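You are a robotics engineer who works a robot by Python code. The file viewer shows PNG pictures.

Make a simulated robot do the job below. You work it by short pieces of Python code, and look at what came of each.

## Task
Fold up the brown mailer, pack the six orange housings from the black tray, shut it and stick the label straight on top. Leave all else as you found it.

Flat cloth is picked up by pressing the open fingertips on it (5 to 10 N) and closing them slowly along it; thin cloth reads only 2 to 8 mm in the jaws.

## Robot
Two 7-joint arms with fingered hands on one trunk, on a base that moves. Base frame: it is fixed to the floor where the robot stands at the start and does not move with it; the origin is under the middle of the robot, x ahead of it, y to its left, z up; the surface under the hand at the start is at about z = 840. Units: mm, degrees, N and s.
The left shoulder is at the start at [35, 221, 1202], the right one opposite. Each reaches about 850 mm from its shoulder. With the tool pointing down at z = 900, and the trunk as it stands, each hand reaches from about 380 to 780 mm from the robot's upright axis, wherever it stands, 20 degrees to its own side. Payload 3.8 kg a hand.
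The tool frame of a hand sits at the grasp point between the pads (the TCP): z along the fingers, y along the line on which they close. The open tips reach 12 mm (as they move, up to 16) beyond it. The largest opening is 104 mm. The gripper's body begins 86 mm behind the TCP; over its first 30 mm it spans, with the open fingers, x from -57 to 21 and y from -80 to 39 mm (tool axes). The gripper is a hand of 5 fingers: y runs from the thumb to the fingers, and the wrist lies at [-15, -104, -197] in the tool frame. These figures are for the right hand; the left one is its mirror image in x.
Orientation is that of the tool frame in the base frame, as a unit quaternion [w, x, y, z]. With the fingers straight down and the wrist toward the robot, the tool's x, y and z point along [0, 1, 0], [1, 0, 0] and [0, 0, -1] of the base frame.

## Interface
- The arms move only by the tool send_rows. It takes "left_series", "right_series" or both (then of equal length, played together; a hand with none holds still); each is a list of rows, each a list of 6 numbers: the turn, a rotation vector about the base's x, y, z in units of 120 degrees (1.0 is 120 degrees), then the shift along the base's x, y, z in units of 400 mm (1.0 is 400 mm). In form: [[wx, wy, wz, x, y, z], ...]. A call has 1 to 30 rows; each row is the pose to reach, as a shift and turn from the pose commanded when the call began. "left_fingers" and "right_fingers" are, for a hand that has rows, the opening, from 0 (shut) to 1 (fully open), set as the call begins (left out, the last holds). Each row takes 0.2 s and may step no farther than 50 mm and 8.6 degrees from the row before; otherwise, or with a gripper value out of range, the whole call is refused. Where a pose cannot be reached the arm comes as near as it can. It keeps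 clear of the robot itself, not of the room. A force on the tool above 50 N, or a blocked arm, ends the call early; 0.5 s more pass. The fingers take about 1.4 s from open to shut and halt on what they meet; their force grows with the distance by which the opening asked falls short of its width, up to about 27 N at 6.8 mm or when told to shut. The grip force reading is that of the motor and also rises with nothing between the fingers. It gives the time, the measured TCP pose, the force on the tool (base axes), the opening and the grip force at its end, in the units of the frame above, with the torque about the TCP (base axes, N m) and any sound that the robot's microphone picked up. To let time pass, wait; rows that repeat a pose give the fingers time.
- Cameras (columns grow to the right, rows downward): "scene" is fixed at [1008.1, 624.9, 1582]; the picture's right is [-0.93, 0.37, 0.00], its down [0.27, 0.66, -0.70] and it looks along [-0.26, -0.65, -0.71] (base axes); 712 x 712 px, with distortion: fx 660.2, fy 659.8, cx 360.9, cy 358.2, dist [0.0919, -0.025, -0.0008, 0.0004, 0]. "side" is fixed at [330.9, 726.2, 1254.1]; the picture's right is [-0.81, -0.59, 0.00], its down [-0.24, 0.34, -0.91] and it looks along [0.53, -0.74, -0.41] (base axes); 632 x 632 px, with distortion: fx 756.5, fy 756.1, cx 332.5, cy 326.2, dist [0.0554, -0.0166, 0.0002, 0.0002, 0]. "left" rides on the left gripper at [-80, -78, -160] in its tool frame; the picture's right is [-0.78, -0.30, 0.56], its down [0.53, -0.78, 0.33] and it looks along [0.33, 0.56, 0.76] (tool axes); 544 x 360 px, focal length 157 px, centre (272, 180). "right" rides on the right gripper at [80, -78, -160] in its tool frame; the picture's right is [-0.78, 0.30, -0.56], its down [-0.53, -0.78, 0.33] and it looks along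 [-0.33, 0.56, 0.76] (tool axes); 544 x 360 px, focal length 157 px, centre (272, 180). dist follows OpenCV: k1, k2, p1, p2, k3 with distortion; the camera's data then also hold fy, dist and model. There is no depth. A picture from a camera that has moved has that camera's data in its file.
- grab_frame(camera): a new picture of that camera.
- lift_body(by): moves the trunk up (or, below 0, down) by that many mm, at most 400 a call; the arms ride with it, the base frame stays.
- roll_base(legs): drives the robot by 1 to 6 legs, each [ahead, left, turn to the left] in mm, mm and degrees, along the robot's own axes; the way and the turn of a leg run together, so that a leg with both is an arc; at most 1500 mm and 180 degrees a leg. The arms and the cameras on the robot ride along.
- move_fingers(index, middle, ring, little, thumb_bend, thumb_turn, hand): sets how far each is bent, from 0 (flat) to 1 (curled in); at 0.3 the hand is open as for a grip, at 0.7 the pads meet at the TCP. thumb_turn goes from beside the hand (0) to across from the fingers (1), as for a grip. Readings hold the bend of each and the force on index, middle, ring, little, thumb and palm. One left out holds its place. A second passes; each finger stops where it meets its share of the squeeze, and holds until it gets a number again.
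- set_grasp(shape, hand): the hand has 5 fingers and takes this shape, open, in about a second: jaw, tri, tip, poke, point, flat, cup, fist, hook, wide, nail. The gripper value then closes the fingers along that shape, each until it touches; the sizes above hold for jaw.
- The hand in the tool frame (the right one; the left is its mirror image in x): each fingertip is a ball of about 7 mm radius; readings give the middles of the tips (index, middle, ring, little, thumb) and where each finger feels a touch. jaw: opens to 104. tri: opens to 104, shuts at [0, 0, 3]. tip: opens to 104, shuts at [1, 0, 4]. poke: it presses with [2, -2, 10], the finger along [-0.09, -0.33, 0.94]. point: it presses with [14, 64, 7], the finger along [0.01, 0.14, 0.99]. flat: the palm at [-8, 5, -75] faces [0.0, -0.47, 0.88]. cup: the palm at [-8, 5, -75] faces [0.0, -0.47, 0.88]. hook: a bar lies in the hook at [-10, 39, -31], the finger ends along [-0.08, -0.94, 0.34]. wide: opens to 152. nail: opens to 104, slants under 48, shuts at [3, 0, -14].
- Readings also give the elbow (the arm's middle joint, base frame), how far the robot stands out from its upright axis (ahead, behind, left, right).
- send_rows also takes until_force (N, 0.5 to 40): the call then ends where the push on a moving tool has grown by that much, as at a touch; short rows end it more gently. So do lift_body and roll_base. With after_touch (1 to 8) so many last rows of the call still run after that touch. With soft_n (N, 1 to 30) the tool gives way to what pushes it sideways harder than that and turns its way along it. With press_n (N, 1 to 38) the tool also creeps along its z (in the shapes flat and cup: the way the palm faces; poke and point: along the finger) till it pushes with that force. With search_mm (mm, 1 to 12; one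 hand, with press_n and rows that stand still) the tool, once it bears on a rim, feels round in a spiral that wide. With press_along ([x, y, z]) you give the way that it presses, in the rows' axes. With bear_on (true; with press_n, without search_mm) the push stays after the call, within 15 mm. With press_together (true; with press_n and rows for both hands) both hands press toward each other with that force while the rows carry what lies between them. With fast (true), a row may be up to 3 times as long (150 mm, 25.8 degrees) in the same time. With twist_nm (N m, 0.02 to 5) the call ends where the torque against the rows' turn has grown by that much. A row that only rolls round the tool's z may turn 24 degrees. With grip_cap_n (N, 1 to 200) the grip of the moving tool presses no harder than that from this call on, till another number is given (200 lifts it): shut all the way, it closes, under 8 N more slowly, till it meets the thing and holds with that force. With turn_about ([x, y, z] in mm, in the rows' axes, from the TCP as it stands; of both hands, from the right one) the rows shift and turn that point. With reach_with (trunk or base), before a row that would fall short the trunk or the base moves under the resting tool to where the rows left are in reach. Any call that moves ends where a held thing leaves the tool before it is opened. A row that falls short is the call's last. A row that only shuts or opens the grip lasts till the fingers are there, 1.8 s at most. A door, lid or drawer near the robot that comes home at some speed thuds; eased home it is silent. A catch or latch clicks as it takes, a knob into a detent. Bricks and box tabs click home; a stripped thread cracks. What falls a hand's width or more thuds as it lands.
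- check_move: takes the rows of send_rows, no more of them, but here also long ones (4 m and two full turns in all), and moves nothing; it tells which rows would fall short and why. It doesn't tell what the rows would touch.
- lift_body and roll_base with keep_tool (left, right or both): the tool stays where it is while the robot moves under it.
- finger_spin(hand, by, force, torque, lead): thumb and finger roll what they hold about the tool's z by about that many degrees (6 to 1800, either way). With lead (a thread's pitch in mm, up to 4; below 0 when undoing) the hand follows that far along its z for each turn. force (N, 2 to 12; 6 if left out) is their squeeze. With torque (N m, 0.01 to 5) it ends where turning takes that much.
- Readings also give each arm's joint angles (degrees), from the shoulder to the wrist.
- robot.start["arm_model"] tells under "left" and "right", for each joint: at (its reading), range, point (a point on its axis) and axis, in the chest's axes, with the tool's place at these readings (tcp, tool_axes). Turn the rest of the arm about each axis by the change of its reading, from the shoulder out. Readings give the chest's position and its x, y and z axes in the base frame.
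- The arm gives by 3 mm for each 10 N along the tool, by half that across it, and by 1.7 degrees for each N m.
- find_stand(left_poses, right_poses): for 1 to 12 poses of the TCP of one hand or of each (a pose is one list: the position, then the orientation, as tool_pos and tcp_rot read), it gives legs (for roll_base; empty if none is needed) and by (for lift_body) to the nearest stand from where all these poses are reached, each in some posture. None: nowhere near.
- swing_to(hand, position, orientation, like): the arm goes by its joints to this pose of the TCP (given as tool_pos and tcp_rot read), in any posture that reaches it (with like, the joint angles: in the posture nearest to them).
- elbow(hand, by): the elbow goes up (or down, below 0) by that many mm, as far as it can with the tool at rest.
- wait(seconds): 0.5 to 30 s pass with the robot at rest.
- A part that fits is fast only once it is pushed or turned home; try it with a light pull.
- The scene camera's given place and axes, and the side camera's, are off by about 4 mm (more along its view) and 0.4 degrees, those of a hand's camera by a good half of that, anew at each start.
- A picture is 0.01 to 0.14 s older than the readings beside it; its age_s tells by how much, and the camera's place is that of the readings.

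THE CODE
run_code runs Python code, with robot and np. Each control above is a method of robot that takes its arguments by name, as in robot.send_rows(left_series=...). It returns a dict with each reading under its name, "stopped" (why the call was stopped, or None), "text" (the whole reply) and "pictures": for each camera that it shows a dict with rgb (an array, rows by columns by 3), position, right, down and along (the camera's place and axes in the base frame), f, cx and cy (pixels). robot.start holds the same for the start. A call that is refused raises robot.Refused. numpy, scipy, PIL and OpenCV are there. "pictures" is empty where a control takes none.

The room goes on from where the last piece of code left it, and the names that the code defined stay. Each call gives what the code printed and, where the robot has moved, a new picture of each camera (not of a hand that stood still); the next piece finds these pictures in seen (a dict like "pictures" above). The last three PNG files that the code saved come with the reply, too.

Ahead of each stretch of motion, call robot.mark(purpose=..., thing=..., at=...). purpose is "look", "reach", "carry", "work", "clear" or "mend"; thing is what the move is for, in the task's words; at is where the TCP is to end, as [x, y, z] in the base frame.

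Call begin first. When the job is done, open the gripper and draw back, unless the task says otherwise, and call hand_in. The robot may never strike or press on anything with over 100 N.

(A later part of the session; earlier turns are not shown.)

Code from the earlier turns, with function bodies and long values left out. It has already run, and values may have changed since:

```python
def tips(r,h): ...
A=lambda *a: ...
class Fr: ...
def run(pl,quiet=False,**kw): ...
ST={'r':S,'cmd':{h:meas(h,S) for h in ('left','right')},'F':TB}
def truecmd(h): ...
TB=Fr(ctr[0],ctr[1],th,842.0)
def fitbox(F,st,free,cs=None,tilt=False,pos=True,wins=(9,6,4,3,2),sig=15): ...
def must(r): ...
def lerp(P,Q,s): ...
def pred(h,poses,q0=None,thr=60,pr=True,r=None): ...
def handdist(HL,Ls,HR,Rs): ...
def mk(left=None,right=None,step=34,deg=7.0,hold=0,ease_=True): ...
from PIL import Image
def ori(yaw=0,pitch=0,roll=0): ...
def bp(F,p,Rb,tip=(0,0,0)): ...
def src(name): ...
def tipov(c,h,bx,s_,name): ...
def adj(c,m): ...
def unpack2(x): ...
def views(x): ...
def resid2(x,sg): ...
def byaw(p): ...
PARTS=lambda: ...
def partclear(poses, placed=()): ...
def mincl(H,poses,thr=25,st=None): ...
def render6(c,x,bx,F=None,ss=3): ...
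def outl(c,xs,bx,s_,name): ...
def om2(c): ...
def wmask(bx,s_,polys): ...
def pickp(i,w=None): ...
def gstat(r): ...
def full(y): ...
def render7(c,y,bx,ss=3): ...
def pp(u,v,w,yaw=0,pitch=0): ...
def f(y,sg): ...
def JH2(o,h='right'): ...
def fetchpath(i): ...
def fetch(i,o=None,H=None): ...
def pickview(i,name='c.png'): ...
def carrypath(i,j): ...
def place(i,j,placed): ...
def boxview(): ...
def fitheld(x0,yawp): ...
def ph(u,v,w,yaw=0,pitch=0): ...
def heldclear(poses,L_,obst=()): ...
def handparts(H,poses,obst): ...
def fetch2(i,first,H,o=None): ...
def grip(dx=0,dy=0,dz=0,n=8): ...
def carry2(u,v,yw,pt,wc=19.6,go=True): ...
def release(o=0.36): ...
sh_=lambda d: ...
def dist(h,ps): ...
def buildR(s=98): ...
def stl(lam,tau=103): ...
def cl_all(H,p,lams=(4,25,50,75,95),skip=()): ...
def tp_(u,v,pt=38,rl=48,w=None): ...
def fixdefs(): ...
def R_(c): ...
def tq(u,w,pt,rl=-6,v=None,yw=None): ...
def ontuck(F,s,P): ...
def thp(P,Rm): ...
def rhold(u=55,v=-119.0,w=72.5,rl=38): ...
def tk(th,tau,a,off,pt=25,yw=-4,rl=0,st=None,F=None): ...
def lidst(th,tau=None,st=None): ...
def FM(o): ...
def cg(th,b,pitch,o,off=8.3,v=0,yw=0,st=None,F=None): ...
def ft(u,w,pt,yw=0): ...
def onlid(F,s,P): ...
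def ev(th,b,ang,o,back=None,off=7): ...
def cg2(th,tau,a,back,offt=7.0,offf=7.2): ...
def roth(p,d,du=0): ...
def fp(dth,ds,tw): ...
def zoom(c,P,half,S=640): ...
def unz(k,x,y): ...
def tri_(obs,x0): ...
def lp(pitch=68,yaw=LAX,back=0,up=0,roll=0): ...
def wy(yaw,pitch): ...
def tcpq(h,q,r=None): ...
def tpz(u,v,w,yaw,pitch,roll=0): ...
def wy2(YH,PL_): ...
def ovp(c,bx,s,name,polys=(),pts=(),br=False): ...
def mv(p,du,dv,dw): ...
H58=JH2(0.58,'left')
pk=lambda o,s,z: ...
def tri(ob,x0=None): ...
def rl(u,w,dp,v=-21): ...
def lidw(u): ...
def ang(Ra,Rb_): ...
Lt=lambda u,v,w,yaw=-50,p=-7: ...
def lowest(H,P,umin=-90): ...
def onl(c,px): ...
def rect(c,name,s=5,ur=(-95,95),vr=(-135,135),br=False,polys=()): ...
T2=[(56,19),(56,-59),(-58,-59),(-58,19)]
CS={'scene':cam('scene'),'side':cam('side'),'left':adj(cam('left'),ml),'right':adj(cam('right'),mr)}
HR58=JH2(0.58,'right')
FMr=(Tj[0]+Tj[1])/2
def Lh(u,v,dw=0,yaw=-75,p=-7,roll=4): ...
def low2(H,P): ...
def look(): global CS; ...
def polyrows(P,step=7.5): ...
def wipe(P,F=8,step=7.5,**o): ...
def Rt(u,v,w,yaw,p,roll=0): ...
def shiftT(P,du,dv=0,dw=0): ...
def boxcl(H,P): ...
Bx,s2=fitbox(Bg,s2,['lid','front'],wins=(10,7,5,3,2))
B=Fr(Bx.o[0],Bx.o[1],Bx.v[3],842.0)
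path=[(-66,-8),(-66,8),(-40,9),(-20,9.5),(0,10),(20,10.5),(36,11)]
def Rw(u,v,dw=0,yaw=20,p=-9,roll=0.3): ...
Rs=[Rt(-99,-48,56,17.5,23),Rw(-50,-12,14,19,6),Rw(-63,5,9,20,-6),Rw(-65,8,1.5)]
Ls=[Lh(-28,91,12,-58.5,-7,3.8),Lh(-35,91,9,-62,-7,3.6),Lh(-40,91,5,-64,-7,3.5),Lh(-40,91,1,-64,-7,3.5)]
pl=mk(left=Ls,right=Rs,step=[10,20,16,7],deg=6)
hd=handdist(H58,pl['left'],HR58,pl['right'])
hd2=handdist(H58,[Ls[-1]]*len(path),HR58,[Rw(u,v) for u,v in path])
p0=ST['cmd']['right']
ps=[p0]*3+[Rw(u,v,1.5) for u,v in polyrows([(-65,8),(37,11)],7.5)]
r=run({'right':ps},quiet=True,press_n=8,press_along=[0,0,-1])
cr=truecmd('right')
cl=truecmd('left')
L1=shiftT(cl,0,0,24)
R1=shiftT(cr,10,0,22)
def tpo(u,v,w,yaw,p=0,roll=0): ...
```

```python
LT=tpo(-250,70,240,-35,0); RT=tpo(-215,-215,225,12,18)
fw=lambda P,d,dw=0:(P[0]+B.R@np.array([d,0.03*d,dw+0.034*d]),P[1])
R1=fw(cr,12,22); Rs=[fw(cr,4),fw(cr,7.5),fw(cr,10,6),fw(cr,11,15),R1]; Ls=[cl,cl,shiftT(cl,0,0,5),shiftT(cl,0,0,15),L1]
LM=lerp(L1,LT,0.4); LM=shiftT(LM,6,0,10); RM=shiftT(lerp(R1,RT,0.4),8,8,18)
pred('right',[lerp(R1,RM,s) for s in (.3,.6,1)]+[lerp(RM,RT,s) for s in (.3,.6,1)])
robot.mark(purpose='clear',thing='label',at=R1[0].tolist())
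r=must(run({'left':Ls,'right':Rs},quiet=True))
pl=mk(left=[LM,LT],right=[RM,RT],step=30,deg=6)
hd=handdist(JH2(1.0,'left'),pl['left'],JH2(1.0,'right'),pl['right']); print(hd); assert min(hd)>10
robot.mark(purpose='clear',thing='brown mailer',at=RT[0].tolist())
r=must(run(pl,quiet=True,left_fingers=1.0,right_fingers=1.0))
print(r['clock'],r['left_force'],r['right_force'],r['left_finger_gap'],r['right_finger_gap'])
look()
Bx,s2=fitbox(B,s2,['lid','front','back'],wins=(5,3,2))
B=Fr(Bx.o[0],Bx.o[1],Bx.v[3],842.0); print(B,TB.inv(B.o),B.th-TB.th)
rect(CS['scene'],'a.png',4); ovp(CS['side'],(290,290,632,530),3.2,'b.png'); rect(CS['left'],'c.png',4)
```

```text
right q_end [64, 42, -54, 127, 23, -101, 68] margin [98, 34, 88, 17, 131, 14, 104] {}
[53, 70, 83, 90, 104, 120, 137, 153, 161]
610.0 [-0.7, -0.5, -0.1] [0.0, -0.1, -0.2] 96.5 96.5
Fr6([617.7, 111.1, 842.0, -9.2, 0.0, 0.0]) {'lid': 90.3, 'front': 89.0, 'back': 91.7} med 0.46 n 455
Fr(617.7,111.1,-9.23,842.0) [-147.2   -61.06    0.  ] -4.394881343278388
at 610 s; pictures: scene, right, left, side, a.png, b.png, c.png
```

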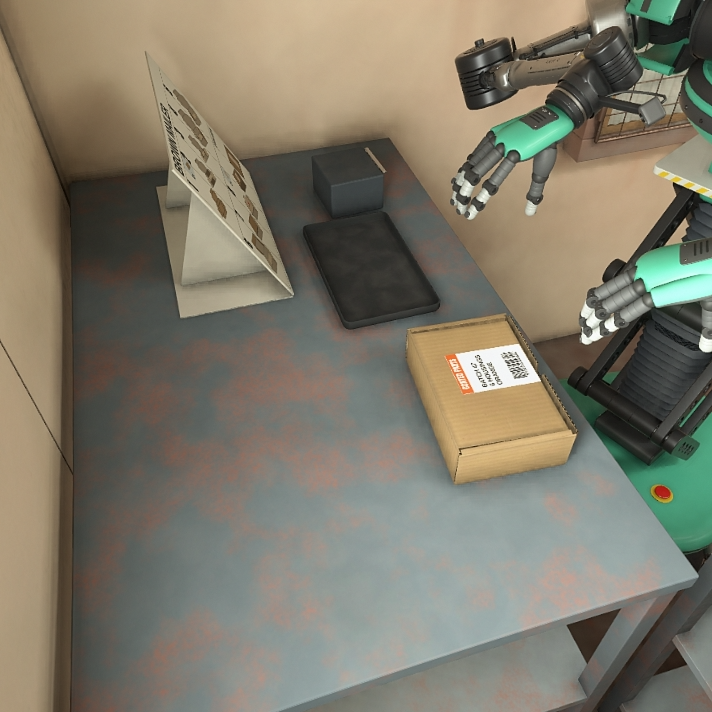

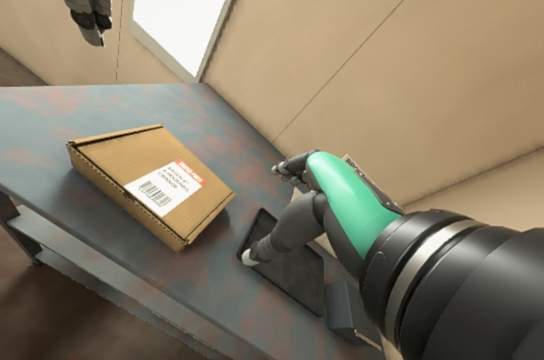

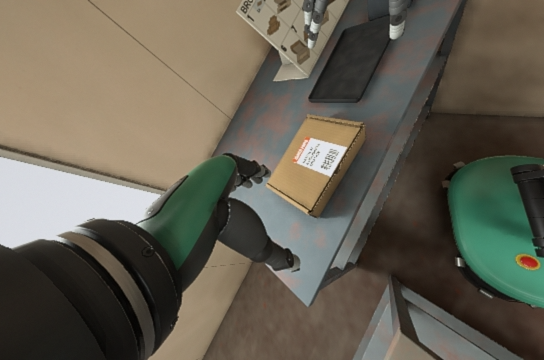

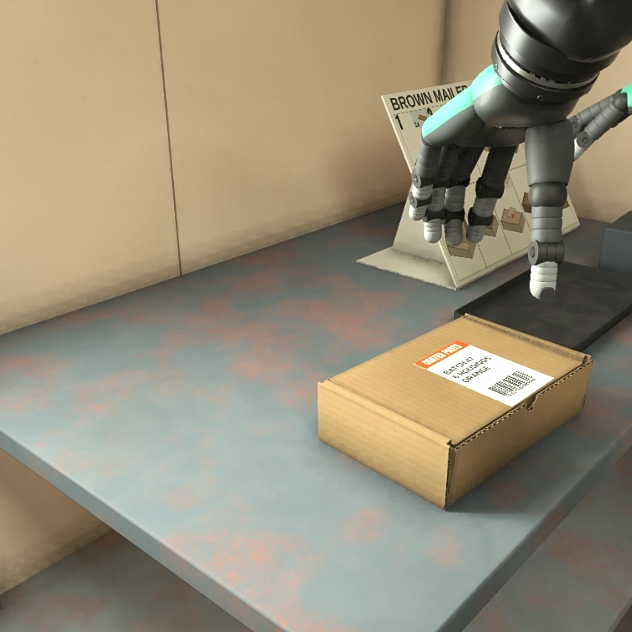

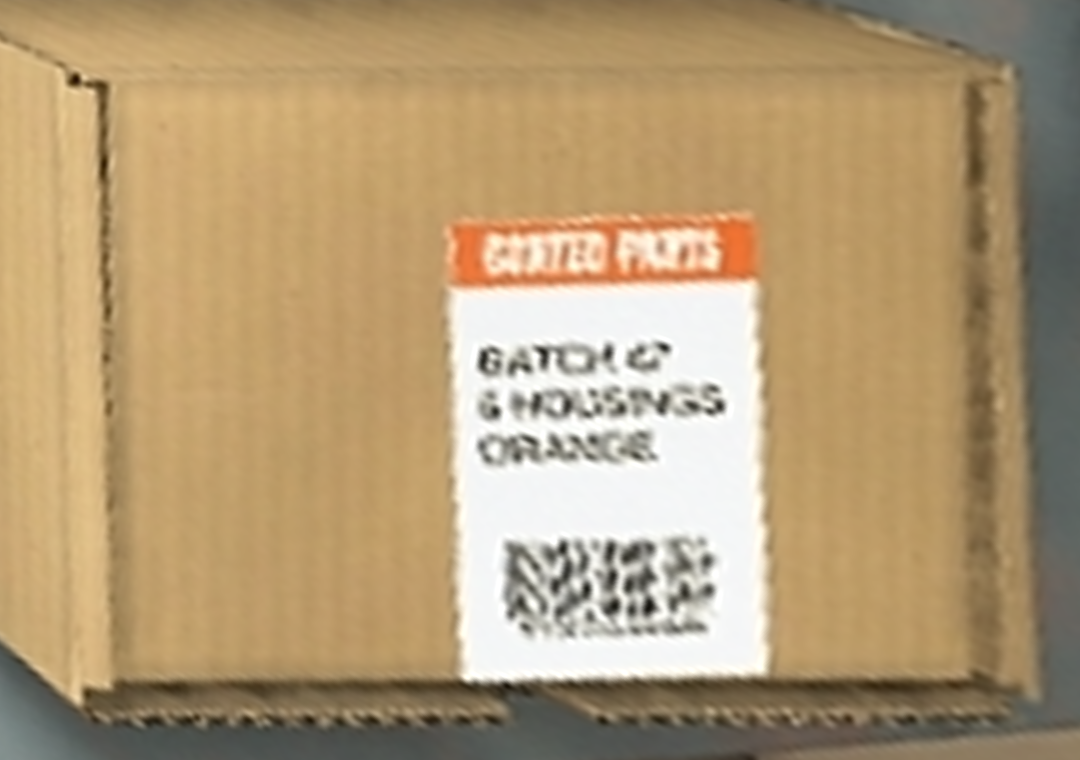

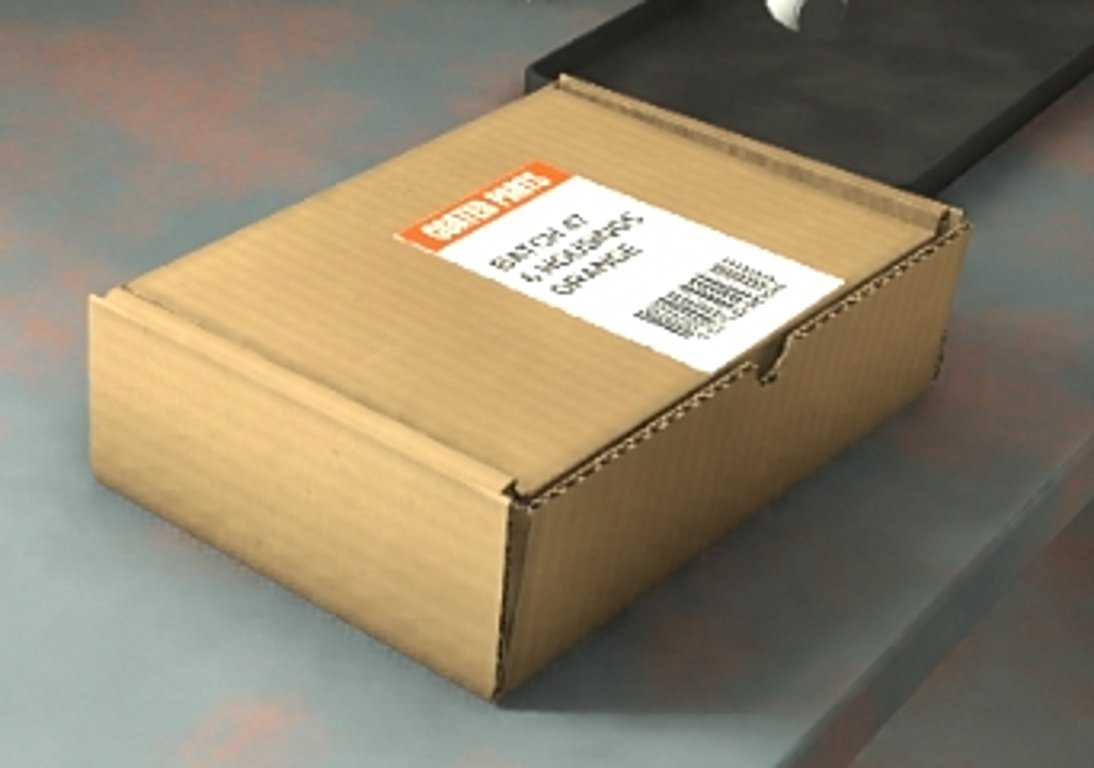

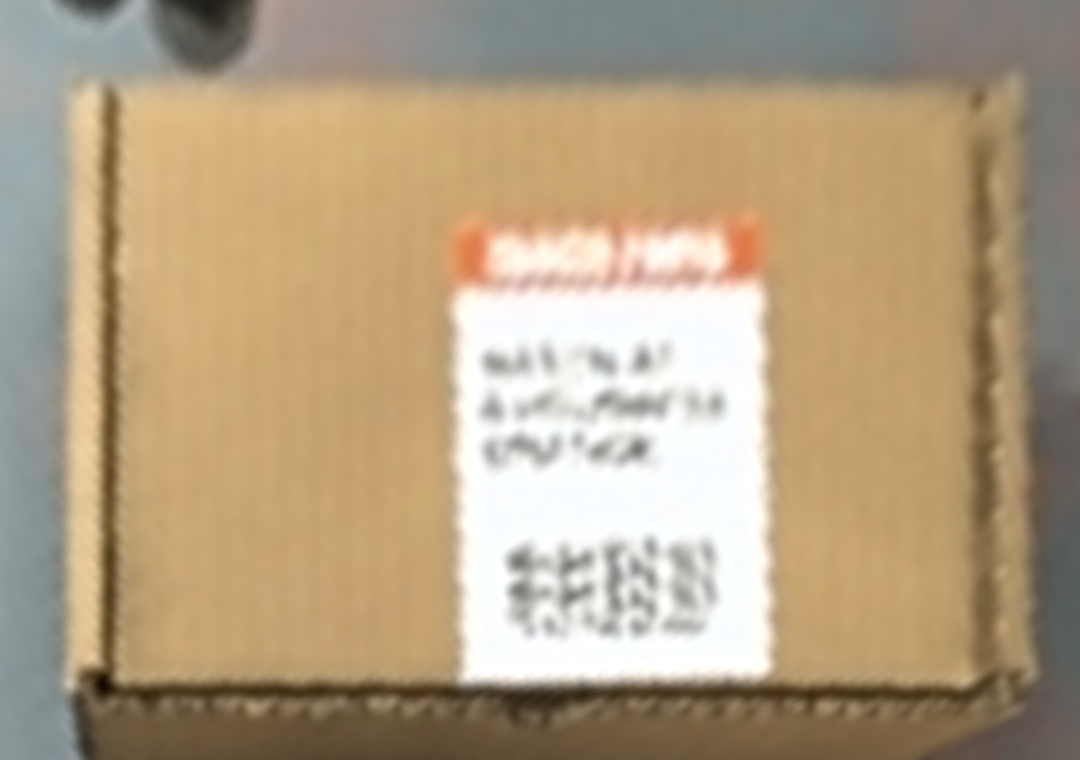

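```python
s0=robot.start['pictures']
a=np.hstack([s0['scene']['rgb'],CS['scene']['rgb']]); Image.fromarray(a).save('a.png')
bx=(130,40,460,340)
z=lambda im:np.array(Image.fromarray(im).crop(bx).resize((825,750),Image.BICUBIC))
Image.fromarray(np.hstack([z(s0['scene']['rgb']),z(CS['scene']['rgb'])])).save('b.png')
Image.fromarray(np.hstack([s0['side']['rgb'],CS['side']['rgb']])).save('c.png')
im=rect(CS['scene'],None,4).astype(float); m=(im[...,2]>170)
rowsY=np.arange(300,660); le=[np.where(m[y,400:820])[0].min() for y in rowsY]; re_=[np.where(m[y,400:820])[0].max() for y in rowsY]
print('label edges vs box, deg',[round(float(np.degrees(np.arctan(np.polyfit(rowsY,e,1)[0]))),2) for e in (le,re_)])
```

```text
label edges vs box, deg [1.68, 1.82]
at 610 s; pictures: a.png, b.png, c.png
```

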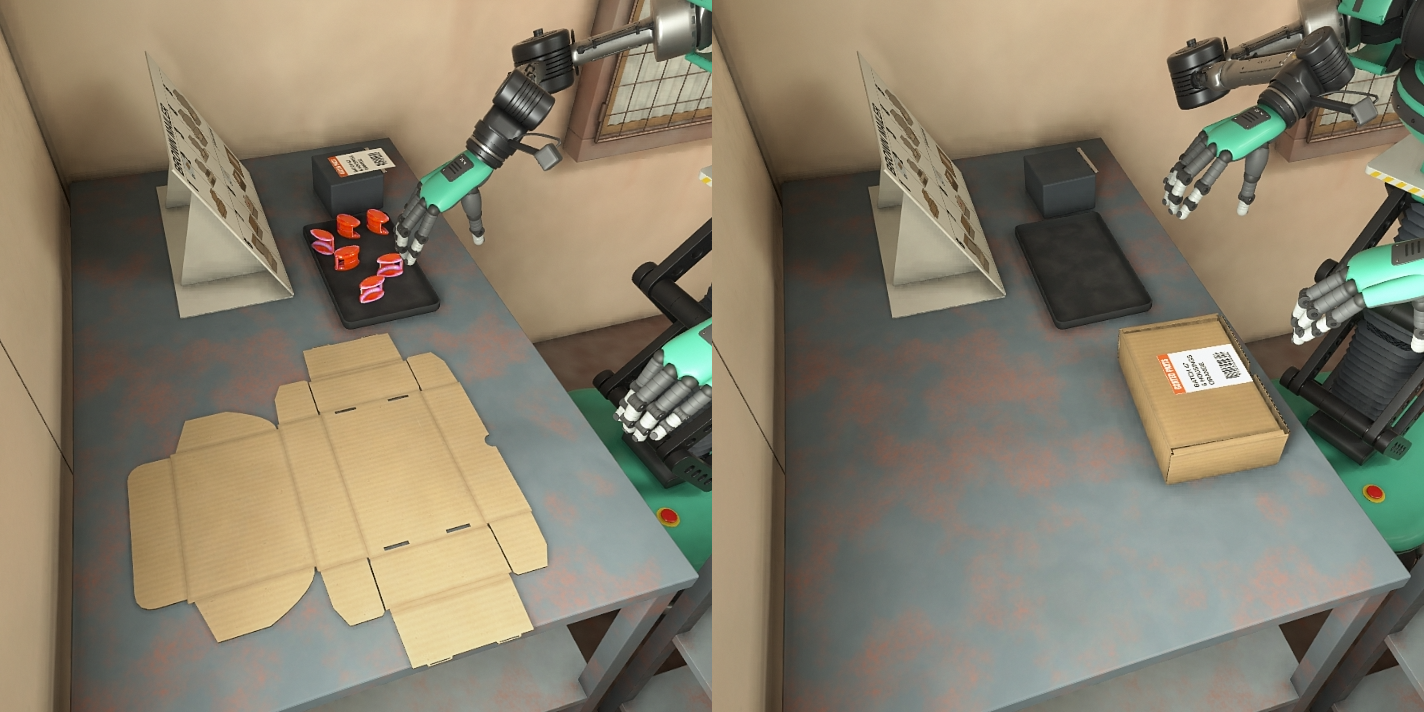

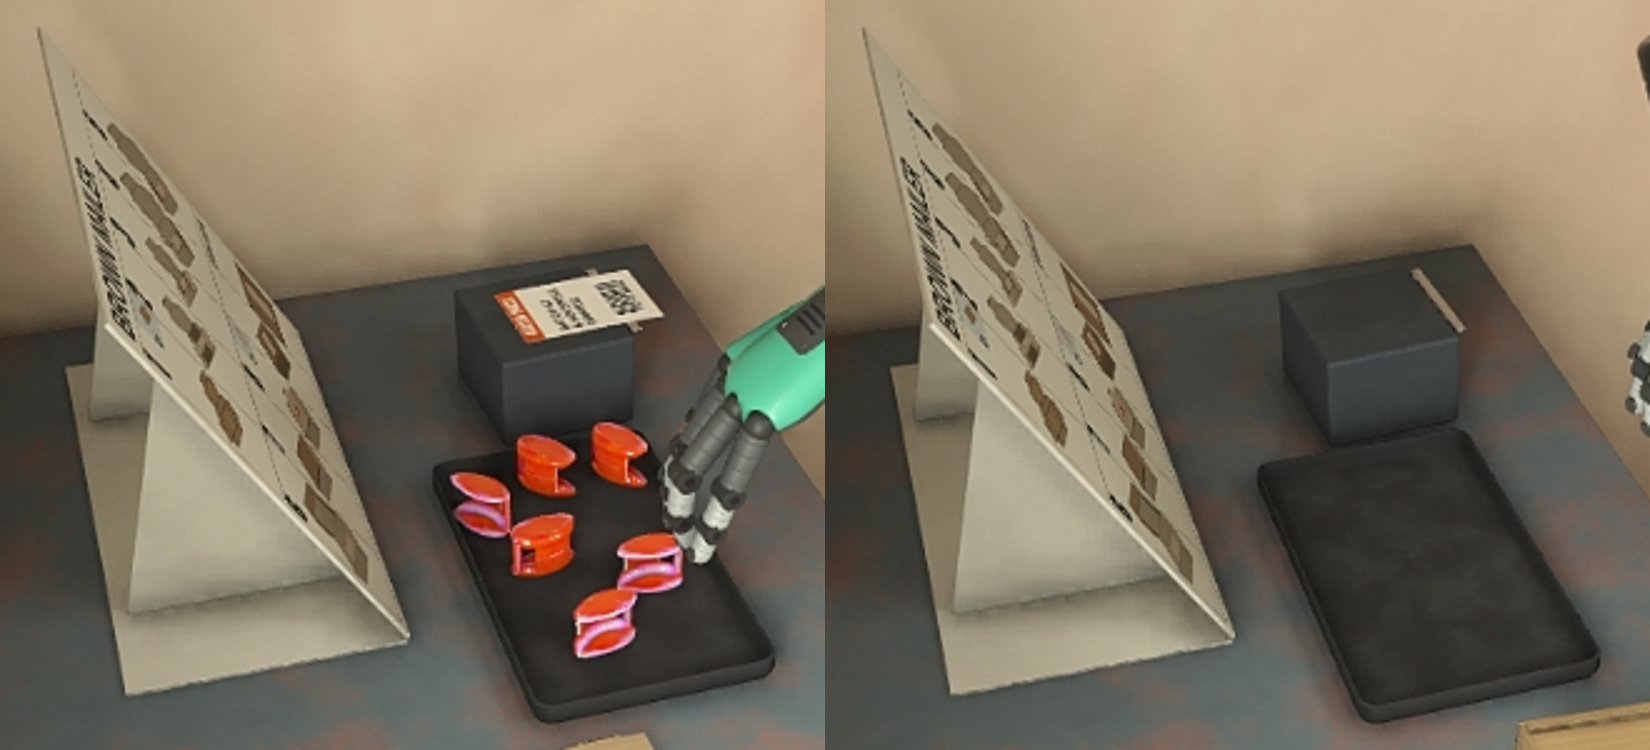

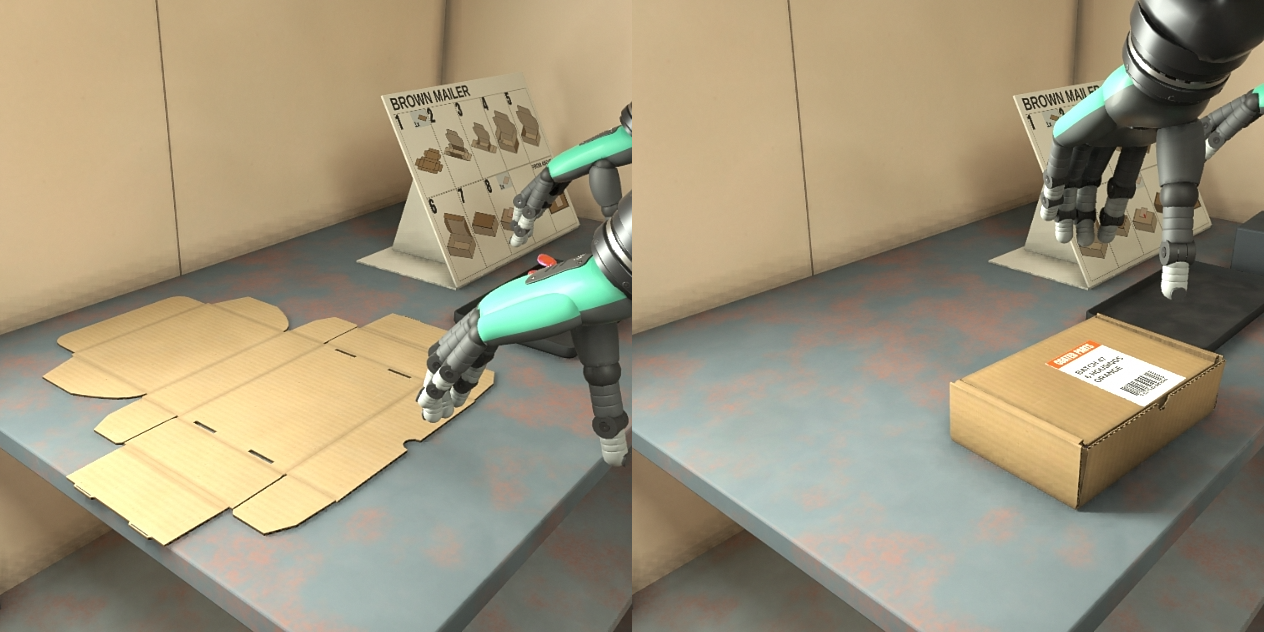

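Request:
hand_in()

```text
Handed in.
```

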